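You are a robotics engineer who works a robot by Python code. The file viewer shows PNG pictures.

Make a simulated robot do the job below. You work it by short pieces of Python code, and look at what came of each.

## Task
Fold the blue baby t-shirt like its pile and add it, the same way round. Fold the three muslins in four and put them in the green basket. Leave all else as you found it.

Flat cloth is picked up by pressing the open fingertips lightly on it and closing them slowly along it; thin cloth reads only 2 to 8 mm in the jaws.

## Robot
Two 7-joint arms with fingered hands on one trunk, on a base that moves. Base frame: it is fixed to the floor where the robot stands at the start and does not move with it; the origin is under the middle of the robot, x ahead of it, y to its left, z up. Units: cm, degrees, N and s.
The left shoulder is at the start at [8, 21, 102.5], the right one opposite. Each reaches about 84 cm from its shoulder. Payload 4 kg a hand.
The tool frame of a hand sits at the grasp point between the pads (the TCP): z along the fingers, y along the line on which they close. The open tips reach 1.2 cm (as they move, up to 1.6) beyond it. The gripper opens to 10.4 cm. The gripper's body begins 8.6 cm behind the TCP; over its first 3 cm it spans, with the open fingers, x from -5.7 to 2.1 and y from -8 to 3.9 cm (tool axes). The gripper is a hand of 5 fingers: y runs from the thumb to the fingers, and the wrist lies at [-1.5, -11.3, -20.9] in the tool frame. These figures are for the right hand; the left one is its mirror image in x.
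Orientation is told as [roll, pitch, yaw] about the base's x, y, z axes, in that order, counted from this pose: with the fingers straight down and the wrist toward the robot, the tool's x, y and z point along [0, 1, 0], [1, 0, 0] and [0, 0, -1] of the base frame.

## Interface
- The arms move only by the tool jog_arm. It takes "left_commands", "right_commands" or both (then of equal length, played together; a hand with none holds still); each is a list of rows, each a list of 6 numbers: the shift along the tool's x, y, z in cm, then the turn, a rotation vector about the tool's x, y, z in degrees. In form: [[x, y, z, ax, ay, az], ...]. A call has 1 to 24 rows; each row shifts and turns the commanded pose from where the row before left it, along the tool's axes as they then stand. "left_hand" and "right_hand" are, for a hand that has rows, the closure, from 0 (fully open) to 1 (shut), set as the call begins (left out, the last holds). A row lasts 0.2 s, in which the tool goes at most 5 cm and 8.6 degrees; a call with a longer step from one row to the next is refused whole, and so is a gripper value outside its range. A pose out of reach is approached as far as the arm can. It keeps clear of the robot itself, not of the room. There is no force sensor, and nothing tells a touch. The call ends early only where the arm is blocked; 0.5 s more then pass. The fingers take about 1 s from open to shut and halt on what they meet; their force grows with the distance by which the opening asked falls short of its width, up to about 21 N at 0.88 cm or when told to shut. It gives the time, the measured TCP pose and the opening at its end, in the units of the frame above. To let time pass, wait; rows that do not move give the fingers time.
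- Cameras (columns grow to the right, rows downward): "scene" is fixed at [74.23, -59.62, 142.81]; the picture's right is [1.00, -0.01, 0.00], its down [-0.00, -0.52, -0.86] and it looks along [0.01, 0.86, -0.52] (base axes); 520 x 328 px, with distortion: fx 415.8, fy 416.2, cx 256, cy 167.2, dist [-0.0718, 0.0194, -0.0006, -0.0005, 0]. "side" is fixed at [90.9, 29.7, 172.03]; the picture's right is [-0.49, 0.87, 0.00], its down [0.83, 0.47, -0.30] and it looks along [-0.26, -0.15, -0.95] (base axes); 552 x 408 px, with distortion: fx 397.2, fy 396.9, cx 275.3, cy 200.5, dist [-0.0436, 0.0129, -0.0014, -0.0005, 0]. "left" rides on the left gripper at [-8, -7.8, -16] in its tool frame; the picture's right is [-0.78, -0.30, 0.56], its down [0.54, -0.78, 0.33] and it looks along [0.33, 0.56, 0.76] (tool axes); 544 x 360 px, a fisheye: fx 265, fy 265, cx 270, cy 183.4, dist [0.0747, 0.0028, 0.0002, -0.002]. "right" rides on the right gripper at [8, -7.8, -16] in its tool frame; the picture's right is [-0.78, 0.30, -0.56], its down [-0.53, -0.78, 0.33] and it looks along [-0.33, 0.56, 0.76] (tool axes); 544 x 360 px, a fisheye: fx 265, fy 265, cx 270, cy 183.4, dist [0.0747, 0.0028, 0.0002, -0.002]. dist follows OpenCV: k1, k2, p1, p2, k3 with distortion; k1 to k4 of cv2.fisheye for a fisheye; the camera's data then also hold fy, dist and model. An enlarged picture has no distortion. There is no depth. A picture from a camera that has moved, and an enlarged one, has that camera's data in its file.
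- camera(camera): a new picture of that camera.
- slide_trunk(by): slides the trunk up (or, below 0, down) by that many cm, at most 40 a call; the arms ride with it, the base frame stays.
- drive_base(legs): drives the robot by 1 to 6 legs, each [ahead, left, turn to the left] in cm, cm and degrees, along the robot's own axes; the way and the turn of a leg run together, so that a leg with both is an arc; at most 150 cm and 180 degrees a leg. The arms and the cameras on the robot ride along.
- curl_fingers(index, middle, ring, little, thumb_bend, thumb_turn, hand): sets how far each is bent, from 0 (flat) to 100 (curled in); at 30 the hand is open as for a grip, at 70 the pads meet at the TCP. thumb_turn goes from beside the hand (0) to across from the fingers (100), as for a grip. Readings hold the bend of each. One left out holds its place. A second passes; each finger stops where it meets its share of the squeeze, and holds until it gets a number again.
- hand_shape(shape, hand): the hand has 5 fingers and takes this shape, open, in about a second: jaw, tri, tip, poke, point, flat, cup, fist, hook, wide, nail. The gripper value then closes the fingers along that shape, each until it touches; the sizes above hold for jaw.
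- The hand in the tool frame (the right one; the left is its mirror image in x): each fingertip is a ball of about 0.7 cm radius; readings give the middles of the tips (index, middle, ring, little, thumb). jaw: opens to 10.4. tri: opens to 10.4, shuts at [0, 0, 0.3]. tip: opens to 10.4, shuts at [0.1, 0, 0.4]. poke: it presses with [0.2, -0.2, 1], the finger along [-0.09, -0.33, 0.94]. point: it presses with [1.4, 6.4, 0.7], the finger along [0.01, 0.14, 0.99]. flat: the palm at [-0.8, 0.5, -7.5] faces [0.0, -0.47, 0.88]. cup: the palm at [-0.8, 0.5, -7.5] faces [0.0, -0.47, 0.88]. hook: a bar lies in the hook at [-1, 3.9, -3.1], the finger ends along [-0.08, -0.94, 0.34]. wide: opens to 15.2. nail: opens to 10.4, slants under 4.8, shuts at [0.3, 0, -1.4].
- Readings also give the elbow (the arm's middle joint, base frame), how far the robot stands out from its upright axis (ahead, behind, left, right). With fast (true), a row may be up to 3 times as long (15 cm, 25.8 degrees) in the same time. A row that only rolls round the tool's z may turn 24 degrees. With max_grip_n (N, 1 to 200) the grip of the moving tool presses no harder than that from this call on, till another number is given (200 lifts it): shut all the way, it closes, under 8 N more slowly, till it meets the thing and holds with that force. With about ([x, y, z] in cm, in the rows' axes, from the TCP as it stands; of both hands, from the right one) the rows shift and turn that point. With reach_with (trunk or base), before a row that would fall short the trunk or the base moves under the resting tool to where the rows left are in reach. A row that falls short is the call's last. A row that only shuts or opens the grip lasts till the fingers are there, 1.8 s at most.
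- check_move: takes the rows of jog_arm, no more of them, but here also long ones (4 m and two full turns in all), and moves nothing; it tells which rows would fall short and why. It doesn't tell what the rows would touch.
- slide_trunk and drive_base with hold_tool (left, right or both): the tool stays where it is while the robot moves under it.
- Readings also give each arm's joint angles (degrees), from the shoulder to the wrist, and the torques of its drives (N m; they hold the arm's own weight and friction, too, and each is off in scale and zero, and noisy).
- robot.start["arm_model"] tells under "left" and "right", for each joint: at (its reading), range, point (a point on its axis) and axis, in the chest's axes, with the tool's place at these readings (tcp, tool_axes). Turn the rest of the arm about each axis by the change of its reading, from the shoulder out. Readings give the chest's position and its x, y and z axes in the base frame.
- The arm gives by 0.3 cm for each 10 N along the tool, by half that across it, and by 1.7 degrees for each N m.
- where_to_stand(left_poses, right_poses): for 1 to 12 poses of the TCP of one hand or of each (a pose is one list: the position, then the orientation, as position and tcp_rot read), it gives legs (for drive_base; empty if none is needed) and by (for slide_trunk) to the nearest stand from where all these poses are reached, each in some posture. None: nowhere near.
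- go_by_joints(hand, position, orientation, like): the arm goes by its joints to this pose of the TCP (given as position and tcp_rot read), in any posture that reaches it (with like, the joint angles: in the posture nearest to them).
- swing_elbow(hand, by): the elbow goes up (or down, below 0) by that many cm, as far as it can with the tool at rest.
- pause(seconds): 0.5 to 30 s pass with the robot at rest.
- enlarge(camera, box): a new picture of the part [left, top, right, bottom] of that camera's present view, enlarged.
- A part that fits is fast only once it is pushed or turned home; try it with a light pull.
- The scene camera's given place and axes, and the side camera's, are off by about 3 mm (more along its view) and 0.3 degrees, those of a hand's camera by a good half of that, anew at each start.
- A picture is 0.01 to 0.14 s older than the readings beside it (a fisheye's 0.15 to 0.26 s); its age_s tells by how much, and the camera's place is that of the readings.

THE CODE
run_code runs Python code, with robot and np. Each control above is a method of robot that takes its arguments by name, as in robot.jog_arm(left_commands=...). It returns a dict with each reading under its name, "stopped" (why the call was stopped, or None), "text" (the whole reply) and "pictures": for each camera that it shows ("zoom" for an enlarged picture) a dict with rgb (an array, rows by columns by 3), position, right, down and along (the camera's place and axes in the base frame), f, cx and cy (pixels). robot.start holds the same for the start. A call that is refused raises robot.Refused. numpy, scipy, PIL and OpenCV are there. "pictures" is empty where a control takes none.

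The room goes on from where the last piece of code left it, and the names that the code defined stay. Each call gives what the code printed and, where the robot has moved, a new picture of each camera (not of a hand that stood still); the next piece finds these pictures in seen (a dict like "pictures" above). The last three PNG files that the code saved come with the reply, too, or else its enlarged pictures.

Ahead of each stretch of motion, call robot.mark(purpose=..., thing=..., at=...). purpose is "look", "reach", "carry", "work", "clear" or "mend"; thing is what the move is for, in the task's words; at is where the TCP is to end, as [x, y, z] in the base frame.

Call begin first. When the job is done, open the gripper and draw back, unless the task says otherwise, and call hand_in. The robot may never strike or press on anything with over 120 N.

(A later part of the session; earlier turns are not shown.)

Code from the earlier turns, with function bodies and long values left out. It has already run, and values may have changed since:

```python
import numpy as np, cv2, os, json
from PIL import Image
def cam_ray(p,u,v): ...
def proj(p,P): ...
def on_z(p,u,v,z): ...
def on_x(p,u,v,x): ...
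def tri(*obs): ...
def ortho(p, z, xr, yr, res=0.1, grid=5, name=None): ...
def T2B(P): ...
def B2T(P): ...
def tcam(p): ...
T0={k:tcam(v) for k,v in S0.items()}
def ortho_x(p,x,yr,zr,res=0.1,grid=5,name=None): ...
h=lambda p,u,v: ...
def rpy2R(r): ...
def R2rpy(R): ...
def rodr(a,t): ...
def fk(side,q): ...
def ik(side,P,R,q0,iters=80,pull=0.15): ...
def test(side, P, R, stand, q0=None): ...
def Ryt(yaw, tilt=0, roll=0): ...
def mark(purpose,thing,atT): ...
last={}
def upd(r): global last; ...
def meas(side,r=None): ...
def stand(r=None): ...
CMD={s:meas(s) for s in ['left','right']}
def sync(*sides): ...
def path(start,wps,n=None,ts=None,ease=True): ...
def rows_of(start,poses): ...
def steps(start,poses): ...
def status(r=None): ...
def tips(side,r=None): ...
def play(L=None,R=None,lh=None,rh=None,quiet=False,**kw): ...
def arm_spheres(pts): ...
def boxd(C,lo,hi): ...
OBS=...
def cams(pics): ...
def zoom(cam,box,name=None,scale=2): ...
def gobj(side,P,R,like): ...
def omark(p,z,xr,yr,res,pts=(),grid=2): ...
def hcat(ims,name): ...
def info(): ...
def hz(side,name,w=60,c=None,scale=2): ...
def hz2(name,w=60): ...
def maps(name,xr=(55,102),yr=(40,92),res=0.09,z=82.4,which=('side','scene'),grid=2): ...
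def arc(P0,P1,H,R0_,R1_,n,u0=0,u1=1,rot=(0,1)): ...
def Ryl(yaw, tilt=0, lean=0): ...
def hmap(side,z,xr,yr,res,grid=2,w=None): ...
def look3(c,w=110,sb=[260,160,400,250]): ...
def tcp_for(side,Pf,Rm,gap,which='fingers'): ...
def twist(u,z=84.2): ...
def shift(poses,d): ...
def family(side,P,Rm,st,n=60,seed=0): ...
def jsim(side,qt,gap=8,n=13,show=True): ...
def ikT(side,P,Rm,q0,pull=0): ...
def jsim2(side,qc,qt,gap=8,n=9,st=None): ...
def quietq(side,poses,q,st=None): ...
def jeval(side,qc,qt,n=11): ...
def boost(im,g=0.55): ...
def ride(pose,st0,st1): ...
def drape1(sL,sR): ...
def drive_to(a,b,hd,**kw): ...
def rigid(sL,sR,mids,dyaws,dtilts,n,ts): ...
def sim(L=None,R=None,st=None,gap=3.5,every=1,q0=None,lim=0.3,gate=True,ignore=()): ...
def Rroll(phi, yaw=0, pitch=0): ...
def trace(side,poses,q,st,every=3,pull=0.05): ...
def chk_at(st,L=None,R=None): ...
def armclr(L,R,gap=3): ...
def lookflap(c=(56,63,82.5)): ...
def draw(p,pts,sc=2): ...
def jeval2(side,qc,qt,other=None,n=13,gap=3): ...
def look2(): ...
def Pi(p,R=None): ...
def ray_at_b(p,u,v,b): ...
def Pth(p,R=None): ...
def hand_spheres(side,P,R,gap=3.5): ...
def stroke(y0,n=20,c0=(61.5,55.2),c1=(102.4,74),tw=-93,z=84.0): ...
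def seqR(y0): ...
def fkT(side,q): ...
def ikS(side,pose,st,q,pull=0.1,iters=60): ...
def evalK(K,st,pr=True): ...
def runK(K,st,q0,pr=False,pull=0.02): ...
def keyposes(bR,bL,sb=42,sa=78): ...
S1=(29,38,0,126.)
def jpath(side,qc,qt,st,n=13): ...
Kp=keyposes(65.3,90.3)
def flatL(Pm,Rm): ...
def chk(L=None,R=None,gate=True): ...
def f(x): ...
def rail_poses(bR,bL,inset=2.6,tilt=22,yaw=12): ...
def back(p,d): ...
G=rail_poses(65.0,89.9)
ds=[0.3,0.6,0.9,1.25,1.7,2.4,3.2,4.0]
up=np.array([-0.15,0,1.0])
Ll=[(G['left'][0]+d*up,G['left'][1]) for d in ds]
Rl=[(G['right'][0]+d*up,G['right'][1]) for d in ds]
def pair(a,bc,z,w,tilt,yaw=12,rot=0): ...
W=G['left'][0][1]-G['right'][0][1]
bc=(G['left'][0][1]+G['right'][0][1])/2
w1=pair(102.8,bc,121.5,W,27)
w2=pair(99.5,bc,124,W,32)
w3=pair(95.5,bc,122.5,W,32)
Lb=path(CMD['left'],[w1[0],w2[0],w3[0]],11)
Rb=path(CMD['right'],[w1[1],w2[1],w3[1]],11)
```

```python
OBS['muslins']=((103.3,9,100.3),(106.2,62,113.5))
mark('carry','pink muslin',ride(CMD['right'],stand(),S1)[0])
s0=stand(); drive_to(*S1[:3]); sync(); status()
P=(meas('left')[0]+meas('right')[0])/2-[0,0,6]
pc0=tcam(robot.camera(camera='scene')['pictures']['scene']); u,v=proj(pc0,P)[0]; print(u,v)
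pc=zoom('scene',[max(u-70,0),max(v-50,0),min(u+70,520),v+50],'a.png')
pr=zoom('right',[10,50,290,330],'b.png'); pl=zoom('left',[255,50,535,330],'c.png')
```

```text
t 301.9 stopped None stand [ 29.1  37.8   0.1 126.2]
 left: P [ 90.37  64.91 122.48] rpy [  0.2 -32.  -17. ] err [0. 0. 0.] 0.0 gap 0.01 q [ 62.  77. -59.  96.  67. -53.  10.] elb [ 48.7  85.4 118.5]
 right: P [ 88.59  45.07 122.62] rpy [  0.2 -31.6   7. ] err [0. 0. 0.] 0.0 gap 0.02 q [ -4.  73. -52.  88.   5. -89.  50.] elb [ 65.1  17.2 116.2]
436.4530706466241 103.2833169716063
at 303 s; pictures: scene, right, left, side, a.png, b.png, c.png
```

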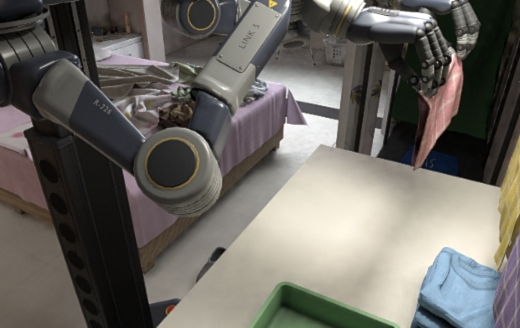

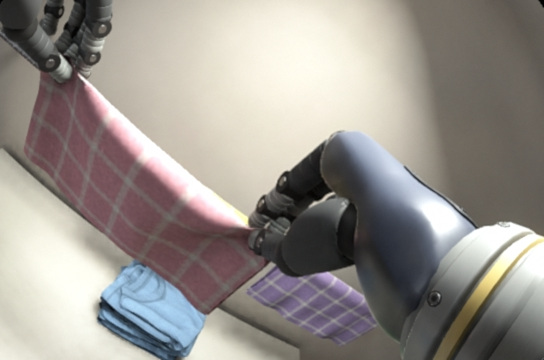

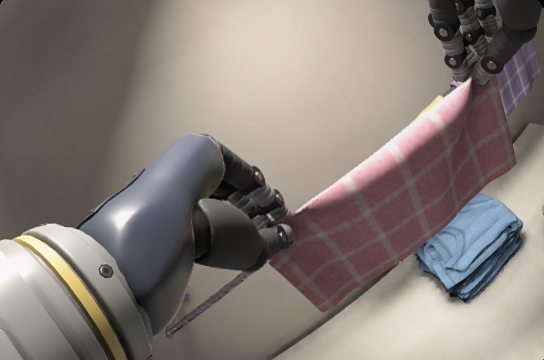

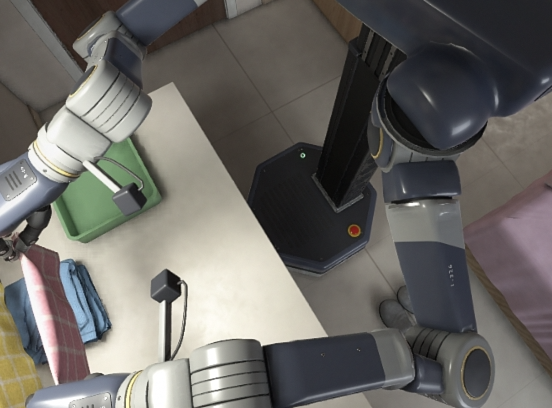

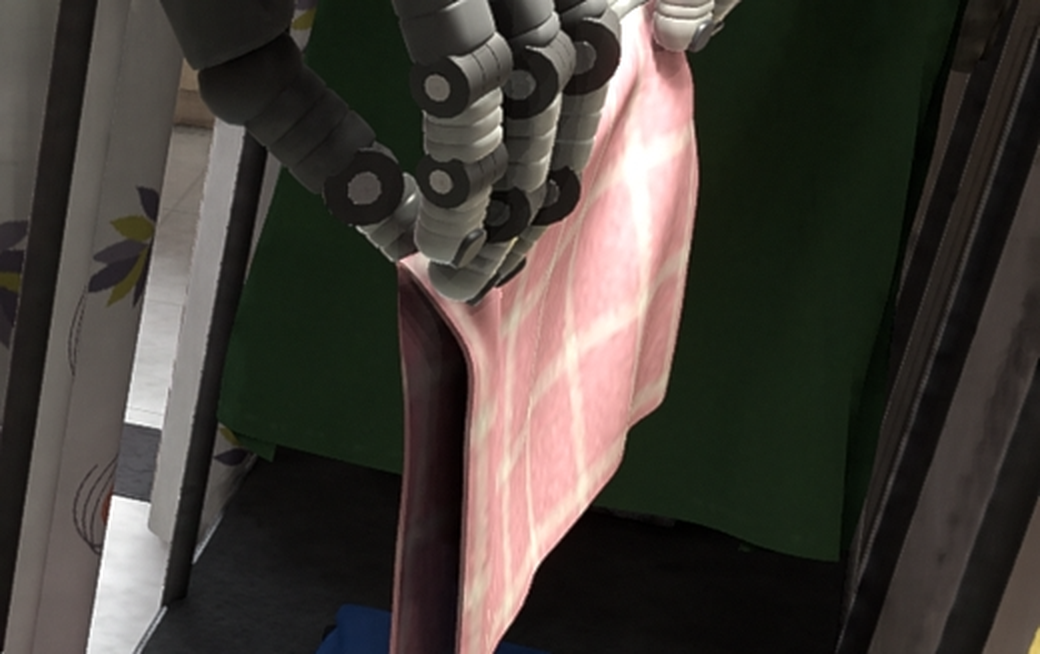

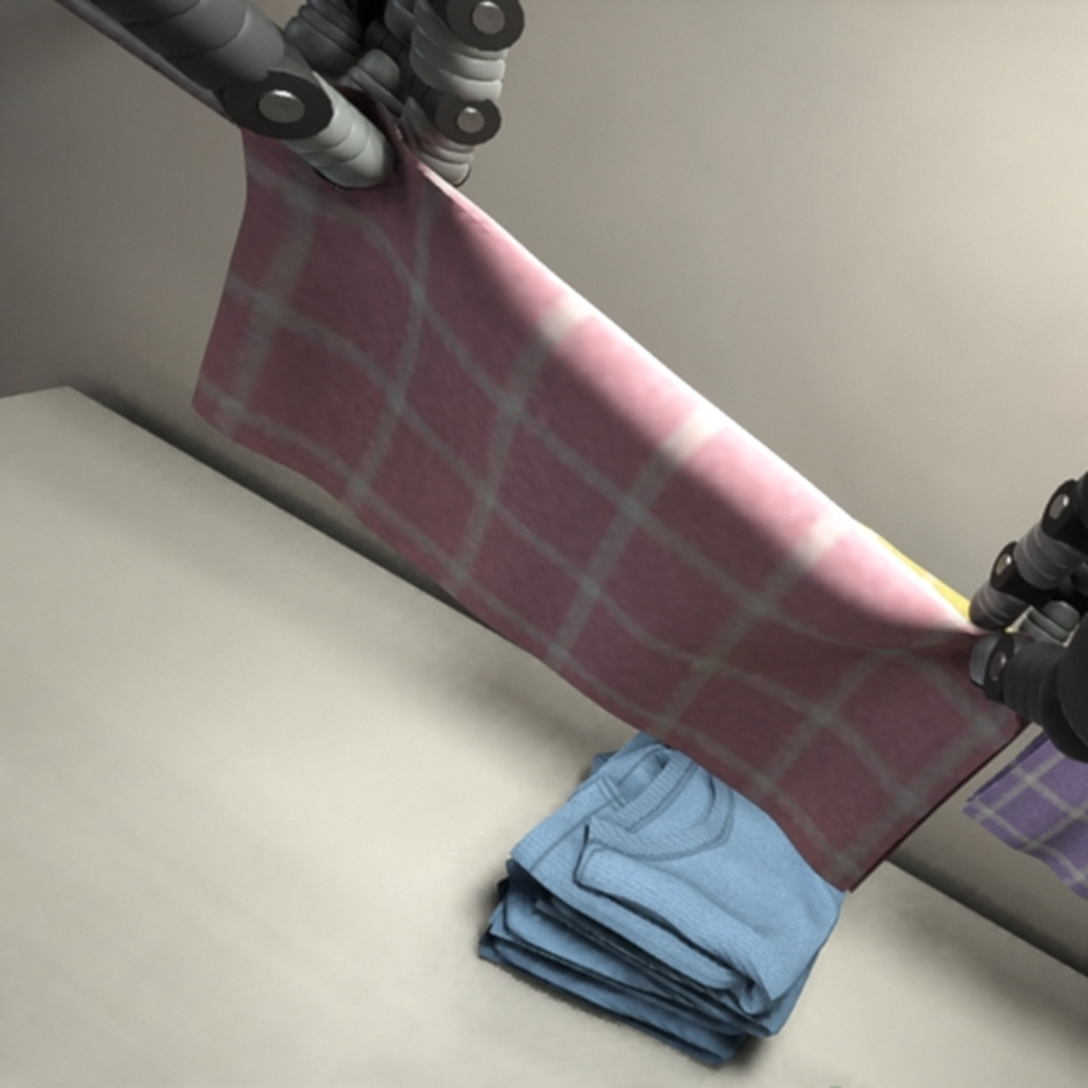

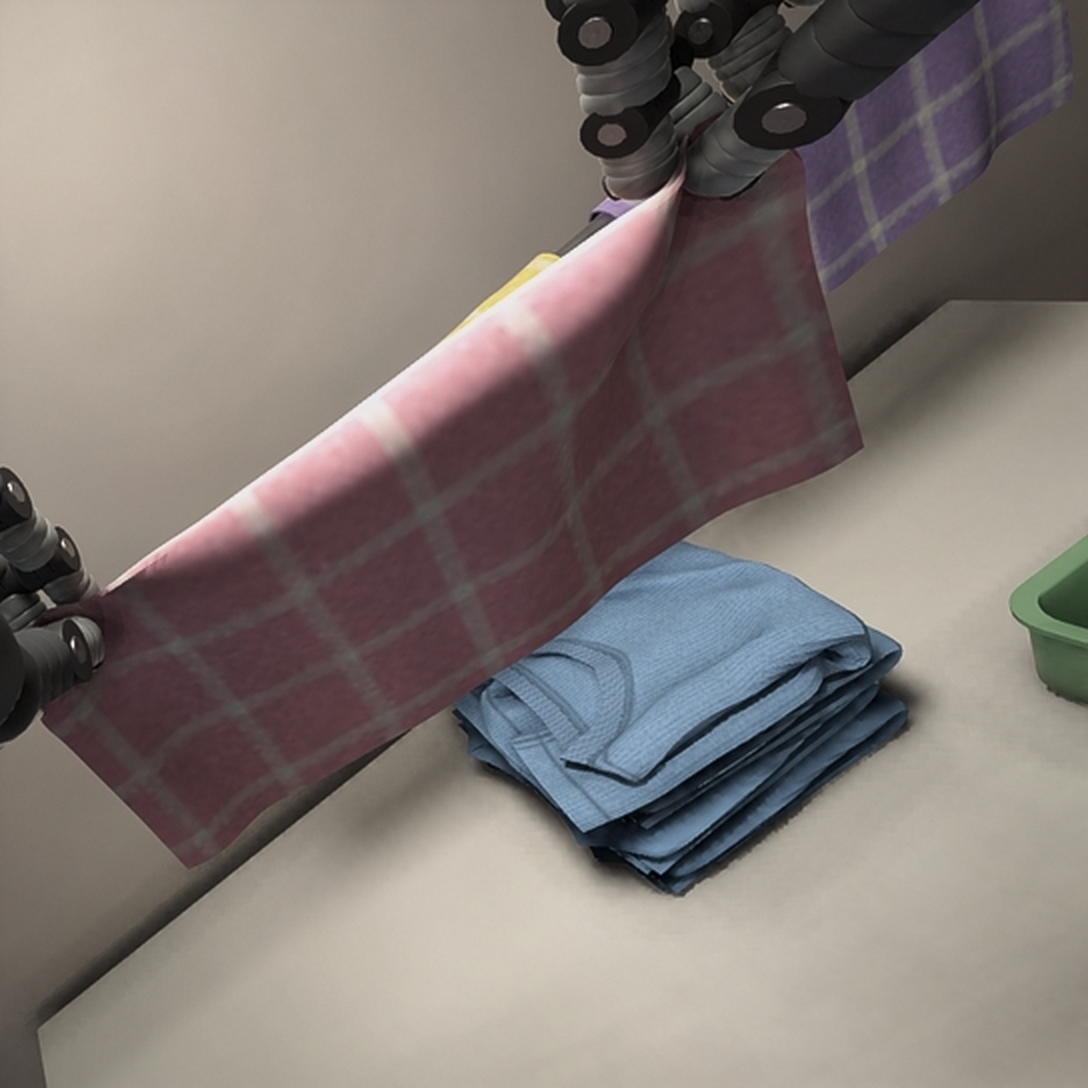

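```python
print('right corner',tri(h(pr,848,888),h(pl,862,446)),'left corner',tri(h(pr,193,405),h(pl,190,866)),'mid',tri(h(pr,553,662),h(pl,490,665)))
def laydown(W,bc=55,a0=90,a1=77,hang=12.3,n1=12,n2=12,tilt=15):
    z0=82+hang
    w=[pair(a0+0.3,bc,z0+4,W,16,13),pair(a0,bc,z0+0.6,W,15,13)]
    w2=[pair(a0-1.8,bc,z0-0.9,W,15,13),pair(a0-4.2,bc,z0-2.8,W,15,14),pair(a0-8.2,bc,z0-6.8,W,tilt,14),pair(a1+0.8,bc,84.3,W,tilt,15),pair(a1,bc,83.9,W,tilt,15)]
    out=[]
    for j,s in enumerate(('left','right')):
        A=path(CMD[s],[x[j] for x in w],n1); out.append(A+path(A[-1],[x[j] for x in w2],n2))
    return out
Lc,Rc=laydown(W)
print(steps(CMD['left'],Lc),steps(CMD['right'],Rc))
sim(Lc,Rc,gap=0); chk(Lc,Rc)
for s,P in (('left',Lc),('right',Rc)): trace(s,P,np.array(last[s+'_joint angles']),stand(),6,pull=0.01)
```

```text
right corner (array([ 89.1,  42.7, 110. ]), [0.14, 0.14]) left corner (array([ 91. ,  67.6, 111.7]), [0.1, 0.1]) mid (array([ 90.4,  55.3, 110.9]), [0.2, 0.2])
(np.float64(2.93), np.float64(2.0)) (np.float64(2.95), np.float64(2.02))
{'left margin': (8.9, 22), 'left table': (3.2, 23), 'right table': (3.2, 23), 'right pile': (6.1, 13), 'right basket': (6.1, 23), 'arms': (3.5, 11)} {'left': array([  98.,   38., -109.,   96.,   42.,  -32.,   -8.]), 'right': array([ 10.,  24., -72.,  84., -19., -58.,  58.])}
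every row is in reach
   l 0 [ 90.4  64.9 121.1] q [ 62.  76. -61.  95.  66. -52.  10.] mg 45 err 0.0 elb [ 49.  85. 118.] wr [ 71.  72. 133.]
   l 6 [ 90.3  64.9 105.7] q [ 62.  63. -74.  92.  54. -48.  10.] mg 45 err 0.0 elb [ 47.  83. 112.] wr [ 73.  71. 121.]
   l 12 [89.3 64.9 94.3] q [ 63.  54. -82.  86.  47. -42.   8.] mg 44 err 0.0 elb [ 46.  81. 108.] wr [ 74.  70. 112.]
   l 18 [82.3 64.9 88. ] q [ 81.  43. -95.  93.  42. -37.   1.] mg 26 err 0.0 elb [ 38.  79. 104.] wr [ 67.  70. 105.]
   l 23 [77.  64.9 83.9] q [  96.   40. -110.   96.   42.  -30.   -4.] mg 11 err 0.0 elb [ 33.  78. 104.] wr [ 62.  71. 101.]
   r 0 [ 88.9  45.1 121.2] q [ -4.  72. -52.  87.   6. -87.  51.] mg 28 err 0.0 elb [ 65.  17. 116.] wr [ 69.  41. 133.]
   r 6 [ 90.2  45.1 105.8] q [  0.  58. -58.  80.   6. -73.  50.] mg 42 err 0.0 elb [ 62.  15. 109.] wr [ 73.  40. 121.]
   r 12 [89.3 45.1 94.3] q [  1.  49. -62.  73.   4. -62.  51.] mg 53 err 0.0 elb [ 59.  15. 106.] wr [ 74.  40. 112.]
   r 18 [82.3 45.1 88. ] q [  6.  35. -69.  81.  -9. -61.  57.] mg 54 err 0.0 elb [ 53.  13. 101.] wr [ 67.  40. 105.]
   r 23 [77.  45.1 83.9] q [ 11.  25. -74.  84. -19. -59.  59.] mg 56 err 0.0 elb [48. 13. 99.] wr [ 62.  39. 101.]
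at 304 s; pictures: scene, side
```

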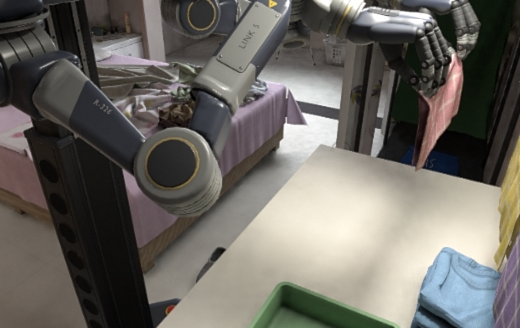

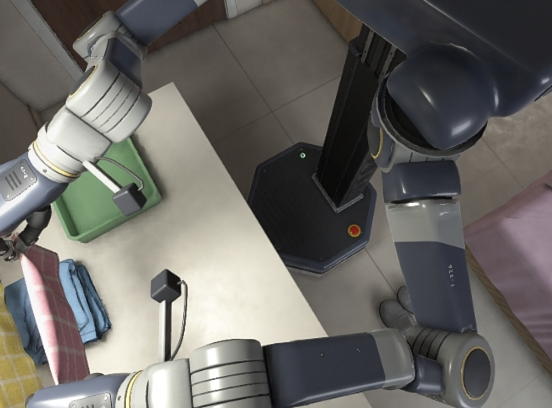

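```python
pc=zoom('scene',[375,90,495,180],'a.png'); ps=zoom('side',[0,230,150,400],'b.png')
print(tips('left').round(1),tips('right').round(1))
```

```text
[[ 91.1  64.  122.6]
 [ 91.4  65.8 122.5]
 [ 91.6  67.3 122.9]
 [ 91.3  69.  123.7]
 [ 90.1  64.9 122.1]] [[ 89.2  45.8 122.5]
 [ 89.2  44.1 122.5]
 [ 89.   42.3 122.6]
 [ 88.6  40.9 123.8]
 [ 88.   45.  121.9]]
at 304 s; pictures: a.png, b.png
```

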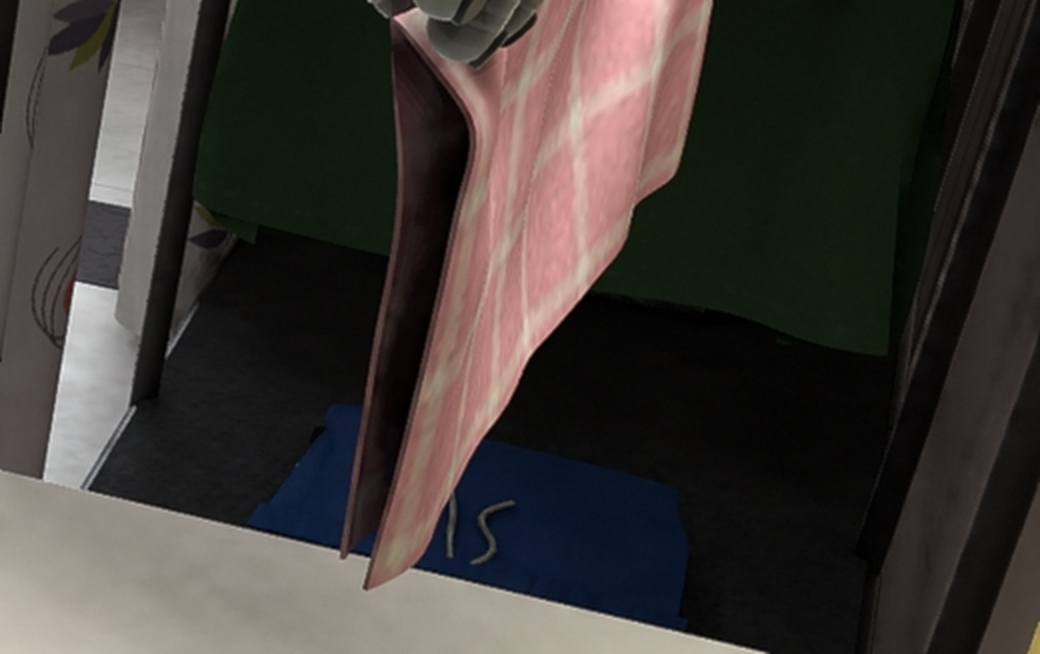

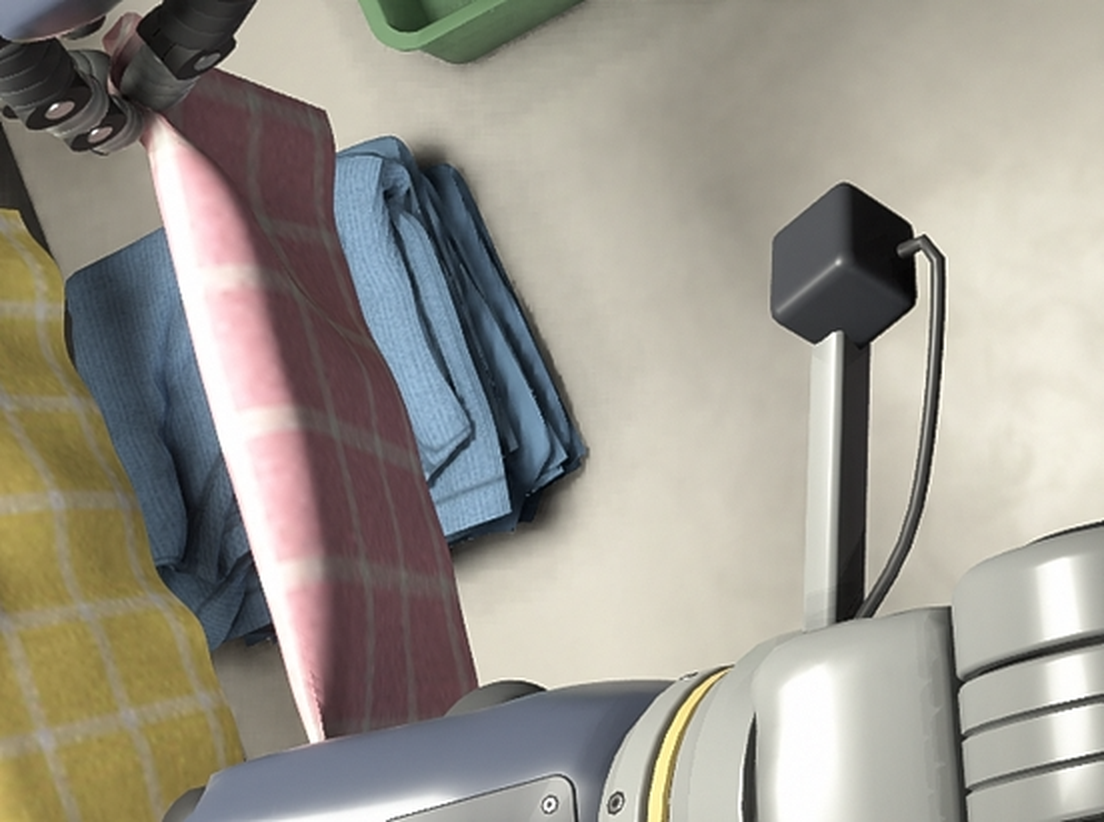

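```python
print('right front',tri(h(pc,344,557),h(pl,862,446)),'right back',ray_at_b(*h(pc,366,589),42.7).round(1) if 1 else 0,'left back',ray_at_b(*h(pc,672,178),67.5).round(1))
Lc,Rc=laydown(W,hang=12.0,tilt=13)
chk(Lc,Rc)
mark('carry','pink muslin',Rc[-1][0])
play(Lc,Rc)
ps=zoom('side',[60,230,260,400],'a.png'); pr=zoom('right',[10,20,330,340],'b.png'); pl=zoom('left',[215,20,535,340],'c.png')
```

```text
right front (array([ 88.9,  43. , 110.4]), [0.07, 0.07]) right back [ 89.5  42.7 109.9] left back [ 92.8  67.5 110.5]
every row is in reach
t 309.0 stopped None stand [ 28.9  37.9   0.1 126.1]
 left: P [77.14 64.86 83.88] rpy [  0.  -13.  -15.1] err [ 0.14 -0.03 -0.02] 0.1 gap 0.01 q [  94.   41. -108.   97.   40.  -33.   -2.] elb [ 33.6  78.5 103.9]
 right: P [77.14 45.16 83.75] rpy [  0.1 -13.2  15. ] err [ 0.14  0.05 -0.15] 0.2 gap 0.02 q [ 10.  25. -73.  84. -16. -60.  58.] elb [48.9 12.8 98.8]
at 309 s; pictures: scene, right, left, side, a.png, b.png, c.png
```

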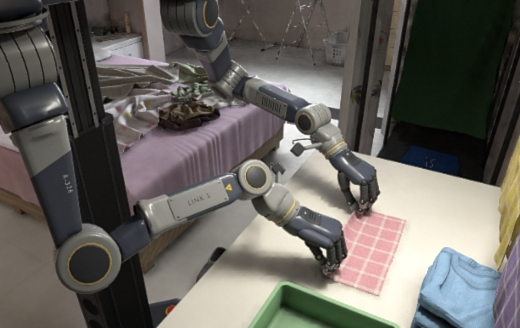

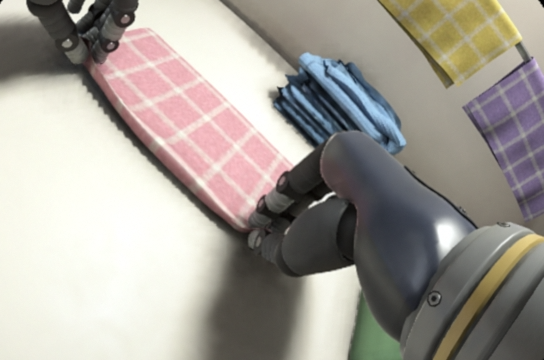

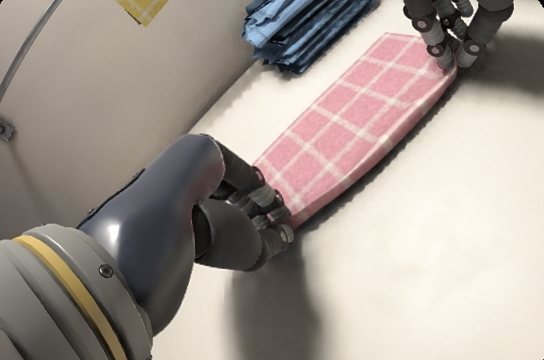

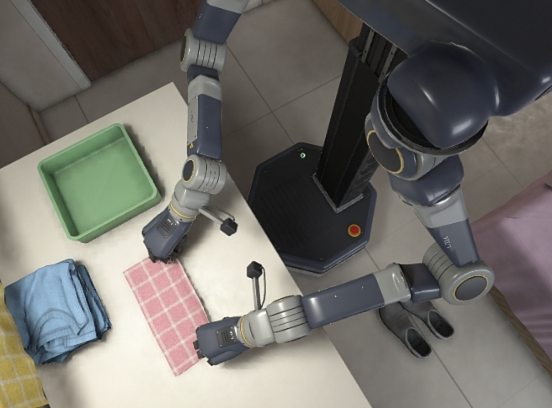

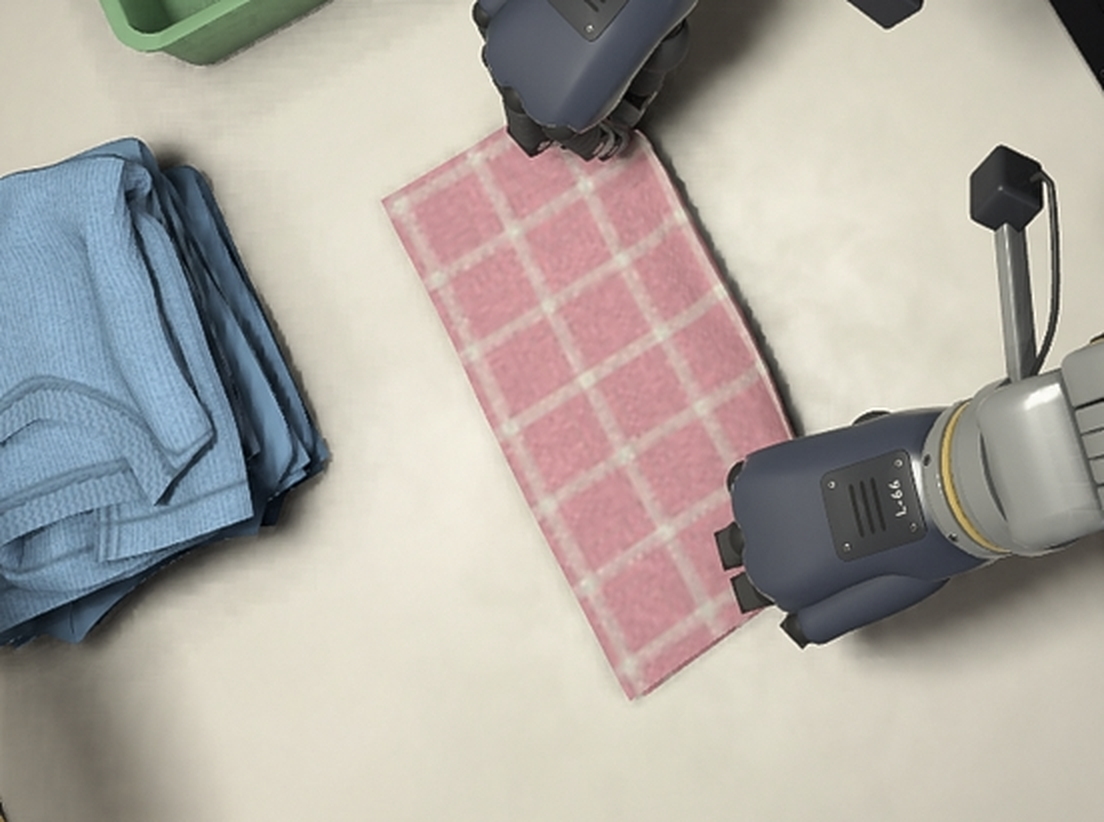

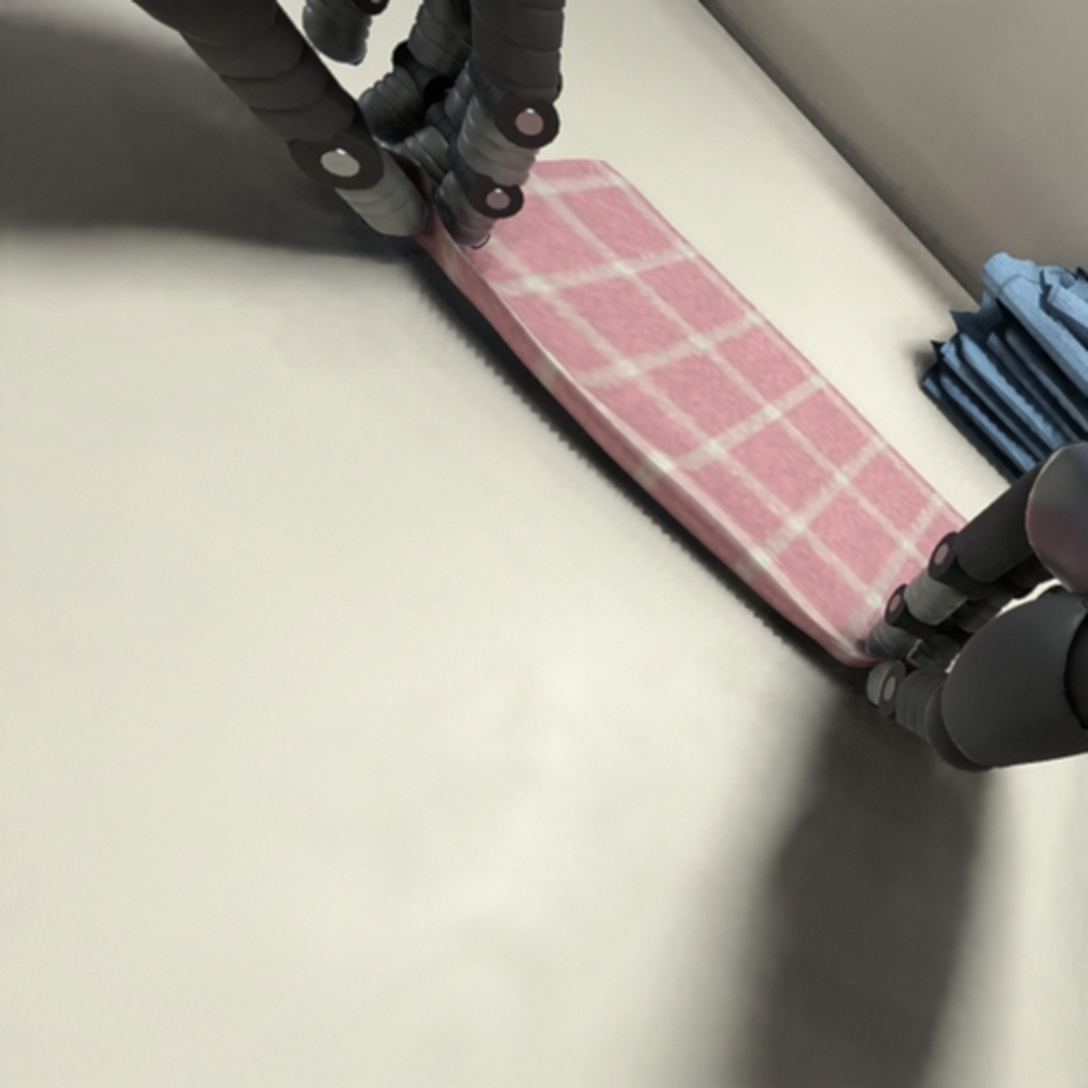

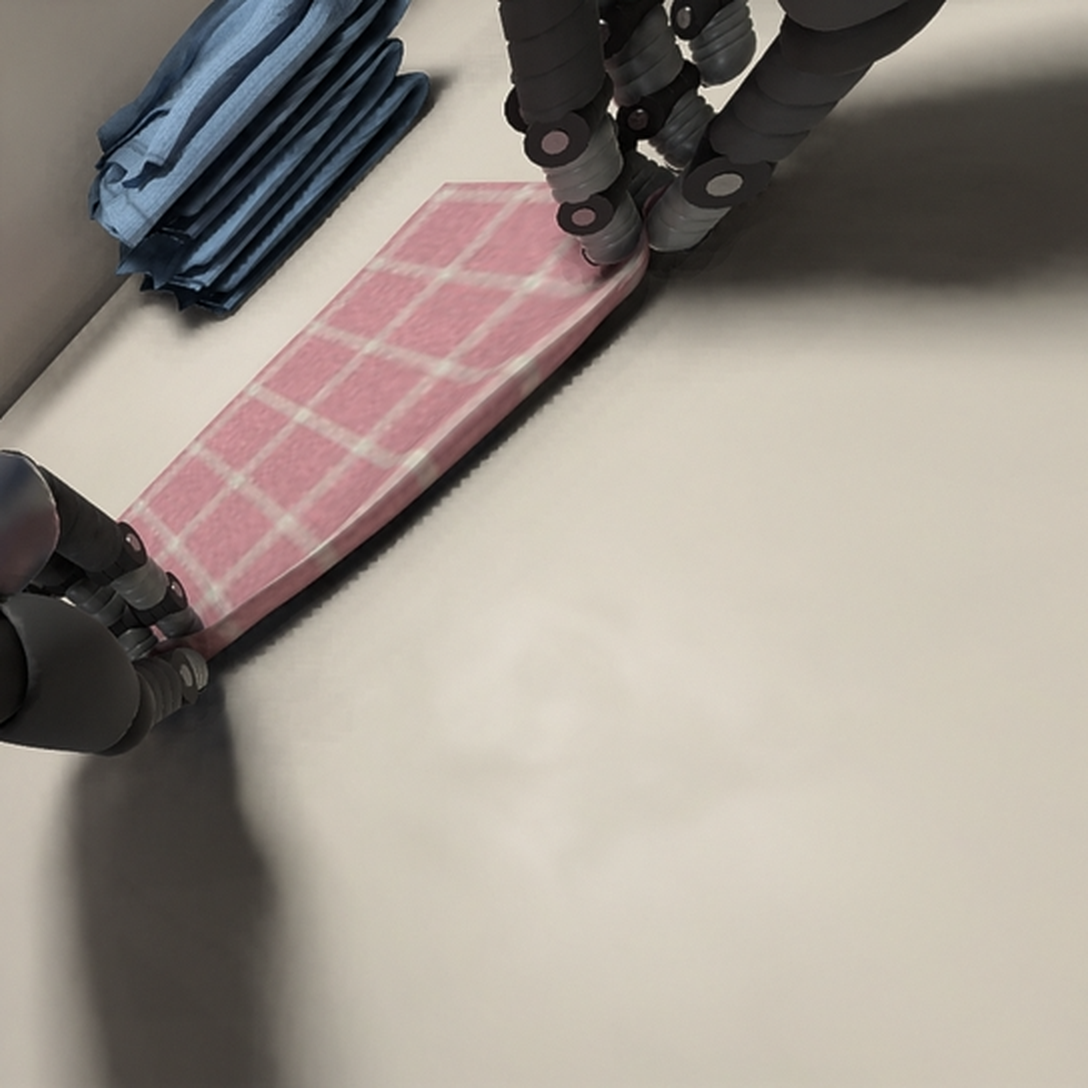

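```python
print('far right',on_z(*h(ps,382,202),82.4).round(1),on_z(*h(pl,442,183),82.4).round(1),'far left',on_z(*h(ps,632,699),82.4).round(1),'right edge',on_z(*h(ps,503,127),82.4).round(1),'fold mid',on_z(*h(ps,748,320),82.8).round(1))
for S in (8.5,9.3):
  for yl,yr in [(-62,62),(-75,75),(-85,85),(-90,70),(-70,90),(-80,70)]:
    print(S,yl,yr,[armclr([(np.array([77+S,44,83.]),Ryt(yl,tl))],[(np.array([77,44,83.]),Ryt(yr,tr))],g)[0] for g,tl,tr in ((2.9,0,0),(0,0,0),(0,10,10),(0,20,25))])
```

```text
far right [88.4 42.7 82.4] [88.6 42.8 82.4] far left [88.1 68.3 82.4] right edge [81.9 42.5 82.4] fold mid [76.  56.7 82.8]
8.5 -62 62 [0.2, 0.2, 0.9, 1.9]
8.5 -75 75 [0.3, 0.3, 0.5, 1.3]
8.5 -85 85 [0.7, 0.7, 0.3, 1.2]
8.5 -90 70 [0.3, 0.3, 0.6, 1.0]
8.5 -70 90 [0.1, 0.1, 0.3, 1.1]
8.5 -80 70 [0.5, 0.5, 0.6, 1.2]
9.3 -62 62 [0.8, 0.8, 1.7, 2.7]
9.3 -75 75 [1.0, 1.0, 1.3, 2.1]
9.3 -85 85 [1.4, 1.4, 1.1, 1.9]
9.3 -90 70 [1.1, 1.1, 1.4, 1.8]
9.3 -70 90 [0.8, 0.8, 1.1, 1.7]
9.3 -80 70 [1.3, 1.3, 1.4, 2.0]
at 309 s; pictures: none, as the robot has not moved
```

```python
def to_regrasp(PL,PR,yl=-80,yr=72,hover=2.6,n=14):
    l0,r0=CMD['left'],CMD['right']
    eL=(np.array([PL[0],PL[1],82.95+hover]),Ryt(yl,2)); eR=(np.array([PR[0],PR[1],82.95+hover]),Ryt(yr,2))
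    u=[0.15,0.5,1.3]
    L=[(l0[0]+[-0.1*d,0,d],l0[1]) for d in u]; R=[(r0[0]+[-0.1*d,0,d],r0[1]) for d in u]
    L+=path(L[-1],[(l0[0]+[1.5,-2,4.2],Ryt(-24,11)),((eL[0][0]-1.5,eL[0][1]+7,88.3),Ryt(yl+18,6)),eL],n)
    R+=path(R[-1],[(r0[0]+[-0.6,-0.4,3.0],Ryt(26,11)),((eR[0][0]-0.8,eR[0][1]-0.3,86.8),Ryt(yr-12,4)),eR],n)
    return L,R
Ld,Rd=to_regrasp((86.5,44.7),(77.6,44.3))
print(steps(CMD['left'],Ld),steps(CMD['right'],Rd),armclr(Ld,Rd))
sim(Ld,Rd,gap=2.9); chk(Ld,Rd)
mark('reach','pink muslin',Rd[-1][0])
play(Ld,Rd,lh=0.72,rh=0.72)
ps=zoom('side',[60,230,260,400],'a.png'); pl=hz('left','b.png',75); pr=hz('right','c.png',75)
```

```text
(np.float64(2.12), np.float64(6.03)) (np.float64(0.8), np.float64(5.3)) [4.2, 4.2, 4.2, 4.9, 5.8, 6.7, 7.6, 8.6, 7.4, 6.3, 5.3, 4.2, 2.5, 1.5, 1.4, 0.8, 0.8]
{'left margin': (14.4, 0), 'left table': (3.3, 0), 'left pile': (2.3, 16), 'left basket': (6.5, 16), 'right table': (3.3, 0), 'right basket': (5.3, 16), 'arms': (0.8, 16)} {'left': array([ 23.,  60., -76.,  48.,  96., -60., -69.]), 'right': array([ 17.,  48., -75.,  72.,  63., -53., -28.])}
every row is in reach
t 313.0 stopped None stand [ 29.   37.9   0.1 126.2]
 left: P [86.5  44.71 85.77] rpy [  0.1  -2.1 -79.9] err [-0.    0.01  0.22] 0.2 gap 2.78 q [ 24.  62. -82.  50. 100. -58. -68.] elb [ 59.6  71.5 111.9]
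 right: P [77.8  44.45 85.49] rpy [ 0.1 -2.2 71.8] err [ 0.2   0.15 -0.06] 0.3 gap 2.93 q [ 19.  52. -83.  73.  67. -48. -25.] elb [ 58.6   7.3 107.5]
at 313 s; pictures: scene, right, left, side, a.png, b.png, c.png
```

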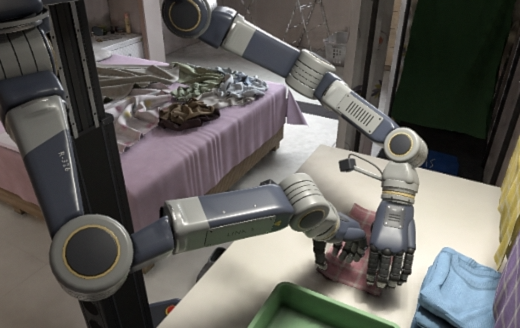

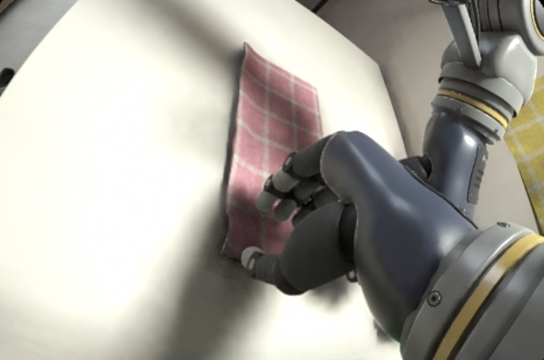

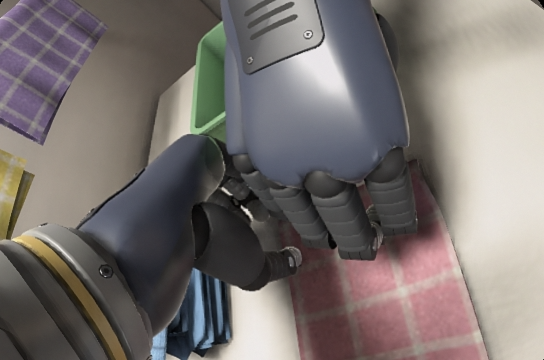

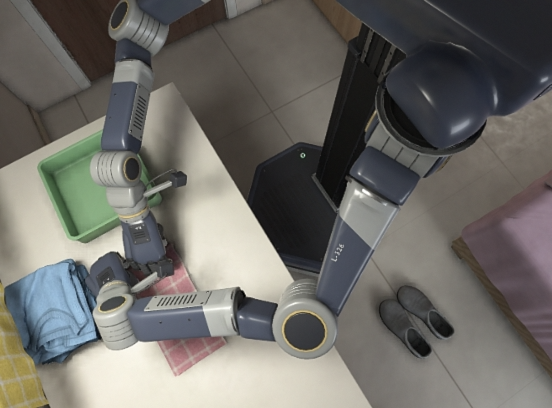

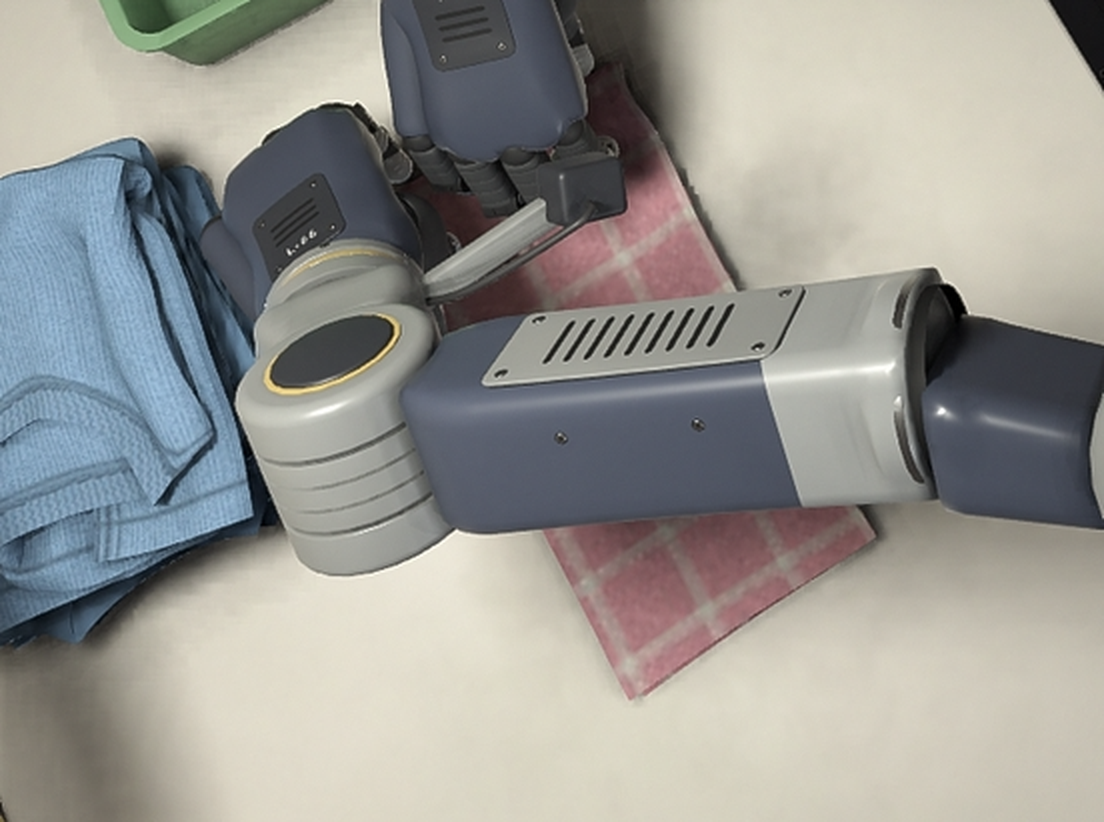

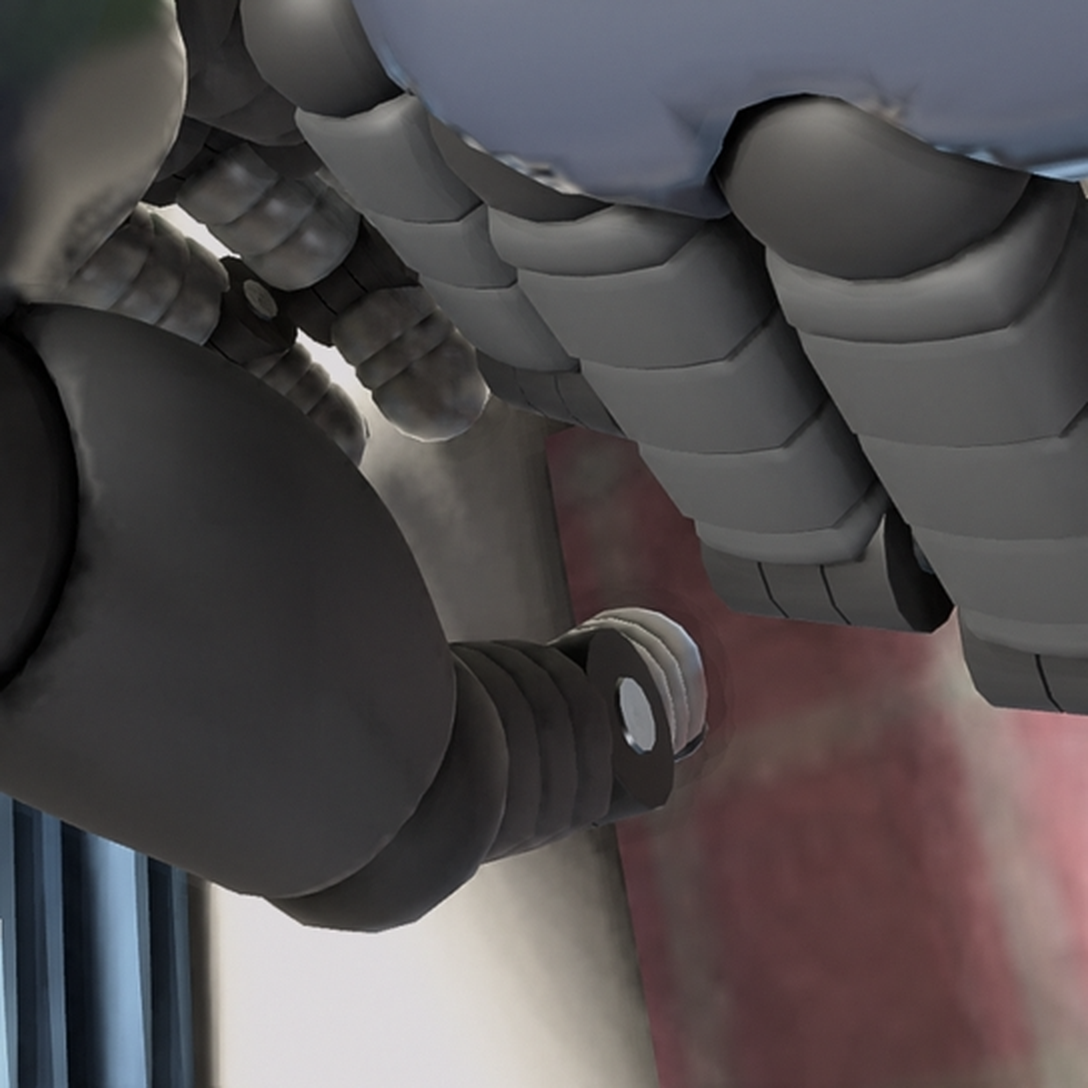

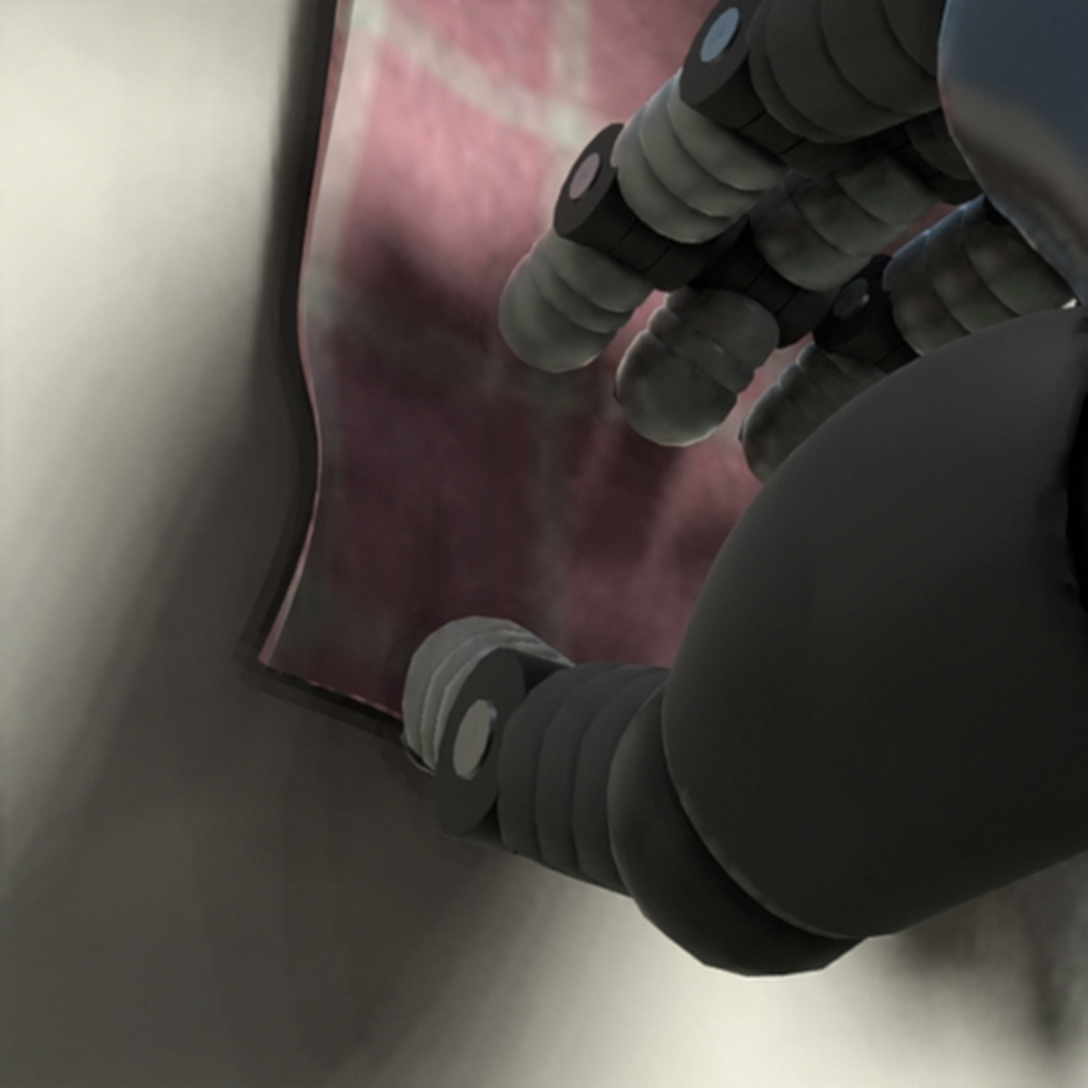

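```python
print('fold corner',tri(h(pr,260,660),h(ps,622,62)),on_z(*h(pr,260,660),82.6).round(1),'edge',on_z(*h(pr,400,716),82.4).round(1),'fold waist',on_z(*h(pr,320,470),82.7).round(1),'fold',on_z(*h(pr,310,180),82.9).round(1))
print('far corner',on_z(*h(pl,546,434),82.4).round(1),'far edge',on_z(*h(pl,650,1000),82.4).round(1),'near-left',on_z(*h(ps,876,540),82.6).round(1))
print(tips('left').round(1).tolist(),tips('right').round(1).tolist())
```

```text
fold corner (array([75.5, 42.9, 83.4]), [0.05, 0.05]) [75.9 43.  82.6] edge [77.8 42.7 82.4] fold waist [76.3 45.3 82.7] fold [75.7 48.9 82.9]
far corner [88.2 42.3 82.4] far edge [88.1 49.2 82.4] near-left [75.6 68.2 82.6]
[[86.3, 42.5, 85.4], [87.9, 42.8, 85.4], [89.6, 43.0, 85.9], [91.1, 43.2, 87.0], [86.1, 47.0, 85.3]] [[77.9, 46.7, 85.2], [79.5, 46.2, 85.1], [81.1, 45.6, 85.6], [82.6, 45.4, 86.8], [77.2, 42.3, 85.1]]
at 313 s; pictures: none, as the robot has not moved
```

```python
def pinch2(PL,PR,yl=-80,yr=72,drift=0.9,z=82.97):
    pL=(np.array([PL[0],PL[1],z]),Ryt(yl,0)); pR=(np.array([PR[0],PR[1],z]),Ryt(yr,0))
    L=path(CMD['left'],[pL],4); R=path(CMD['right'],[pR],4)
    L2=[(pL[0]+[0,drift*u,0],pL[1]) for u in (0.15,0.4,0.65,0.85,1,1)]; R2=[(pR[0]+[0,drift*u,0],pR[1]) for u in (0.15,0.4,0.65,0.85,1,1)]
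    return L,R,L2,R2
L,R,L2,R2=pinch2((86.35,44.6),(77.3,44.5))
print(armclr(L+L2,R+R2)); chk(L+L2,R+R2)
mark('reach','pink muslin',R2[-1][0])
play(L,R); info()
play(L2,R2,lh=1.0,rh=1.0,max_grip_n=7); info()
pc=zoom('scene',[300,200,440,310],'a.png'); pl=hz('left','b.png',75); pr=hz('right','c.png',75)
```

```text
[0.8, 0.9, 1.0, 1.1, 1.1, 1.1, 1.1, 1.1, 1.1, 1.1]
every row is in reach
t 314.3 stopped None stand [ 29.   37.9   0.1 126.1]
 left: P [86.48 44.67 83.25] rpy [  0.3   0.2 -80.1] err [0.13 0.07 0.28] 0.4 gap 3.0 q [ 22.  62. -85.  46. 101. -56. -69.] elb [ 60.1  70.5 111.8]
 right: P [77.49 44.55 83.22] rpy [-0.1 -0.5 71.8] err [0.19 0.05 0.25] 0.5 gap 2.98 q [ 17.  51. -84.  70.  66. -47. -25.] elb [ 58.5   8.3 107.1]
left tips [[86.23 42.5  82.83] [87.97 42.8  82.95] [89.57 42.95 83.33] [86.1  46.97 82.88]] bend [59.0, 59.0, 59.0, 59.0, 58.0, 100.0] tq [0.0, 12.17, 3.64, 2.24, 0.24, 0.38, -0.07]
right tips [[77.62 46.79 82.9 ] [79.2  46.21 82.96] [80.79 45.72 83.23] [76.85 42.37 82.9 ]] bend [60.0, 60.0, 59.0, 58.0, 58.0, 100.0] tq [-0.53, 6.76, 2.03, 2.41, -0.16, -0.02, -0.04]
t 316.0 stopped None stand [ 28.9  37.9   0.1 126.1]
 left: P [86.43 45.38 83.37] rpy [  0.2   0.1 -80.1] err [ 0.08 -0.12  0.4 ] 0.2 gap 0.0 q [ 23.  62. -84.  46. 101. -56. -70.] elb [ 60.   71.  111.7]
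 right: P [77.51 45.43 83.46] rpy [-0.5 -0.7 71.8] err [0.21 0.03 0.49] 0.9 gap 0.0 q [ 15.  51. -83.  69.  66. -47. -24.] elb [ 59.2   8.9 107. ]
left tips [[85.82 45.02 83.01] [87.53 45.4  82.96] [89.14 45.91 83.32] [86.06 46.56 82.93]] bend [70.0, 71.0, 72.0, 72.0, 70.0, 100.0] tq [0.62, 11.41, 3.22, 1.95, -0.19, 0.82, -0.09]
right tips [[77.27 46.45 83.05] [78.79 45.76 83.  ] [80.17 44.65 83.42] [77.35 44.59 82.88]] bend [68.0, 69.0, 71.0, 72.0, 70.0, 100.0] tq [-0.74, 6.24, 1.06, 1.75, 0.19, -0.58, 0.08]
at 316 s; pictures: scene, right, left, side, a.png, b.png, c.png
```

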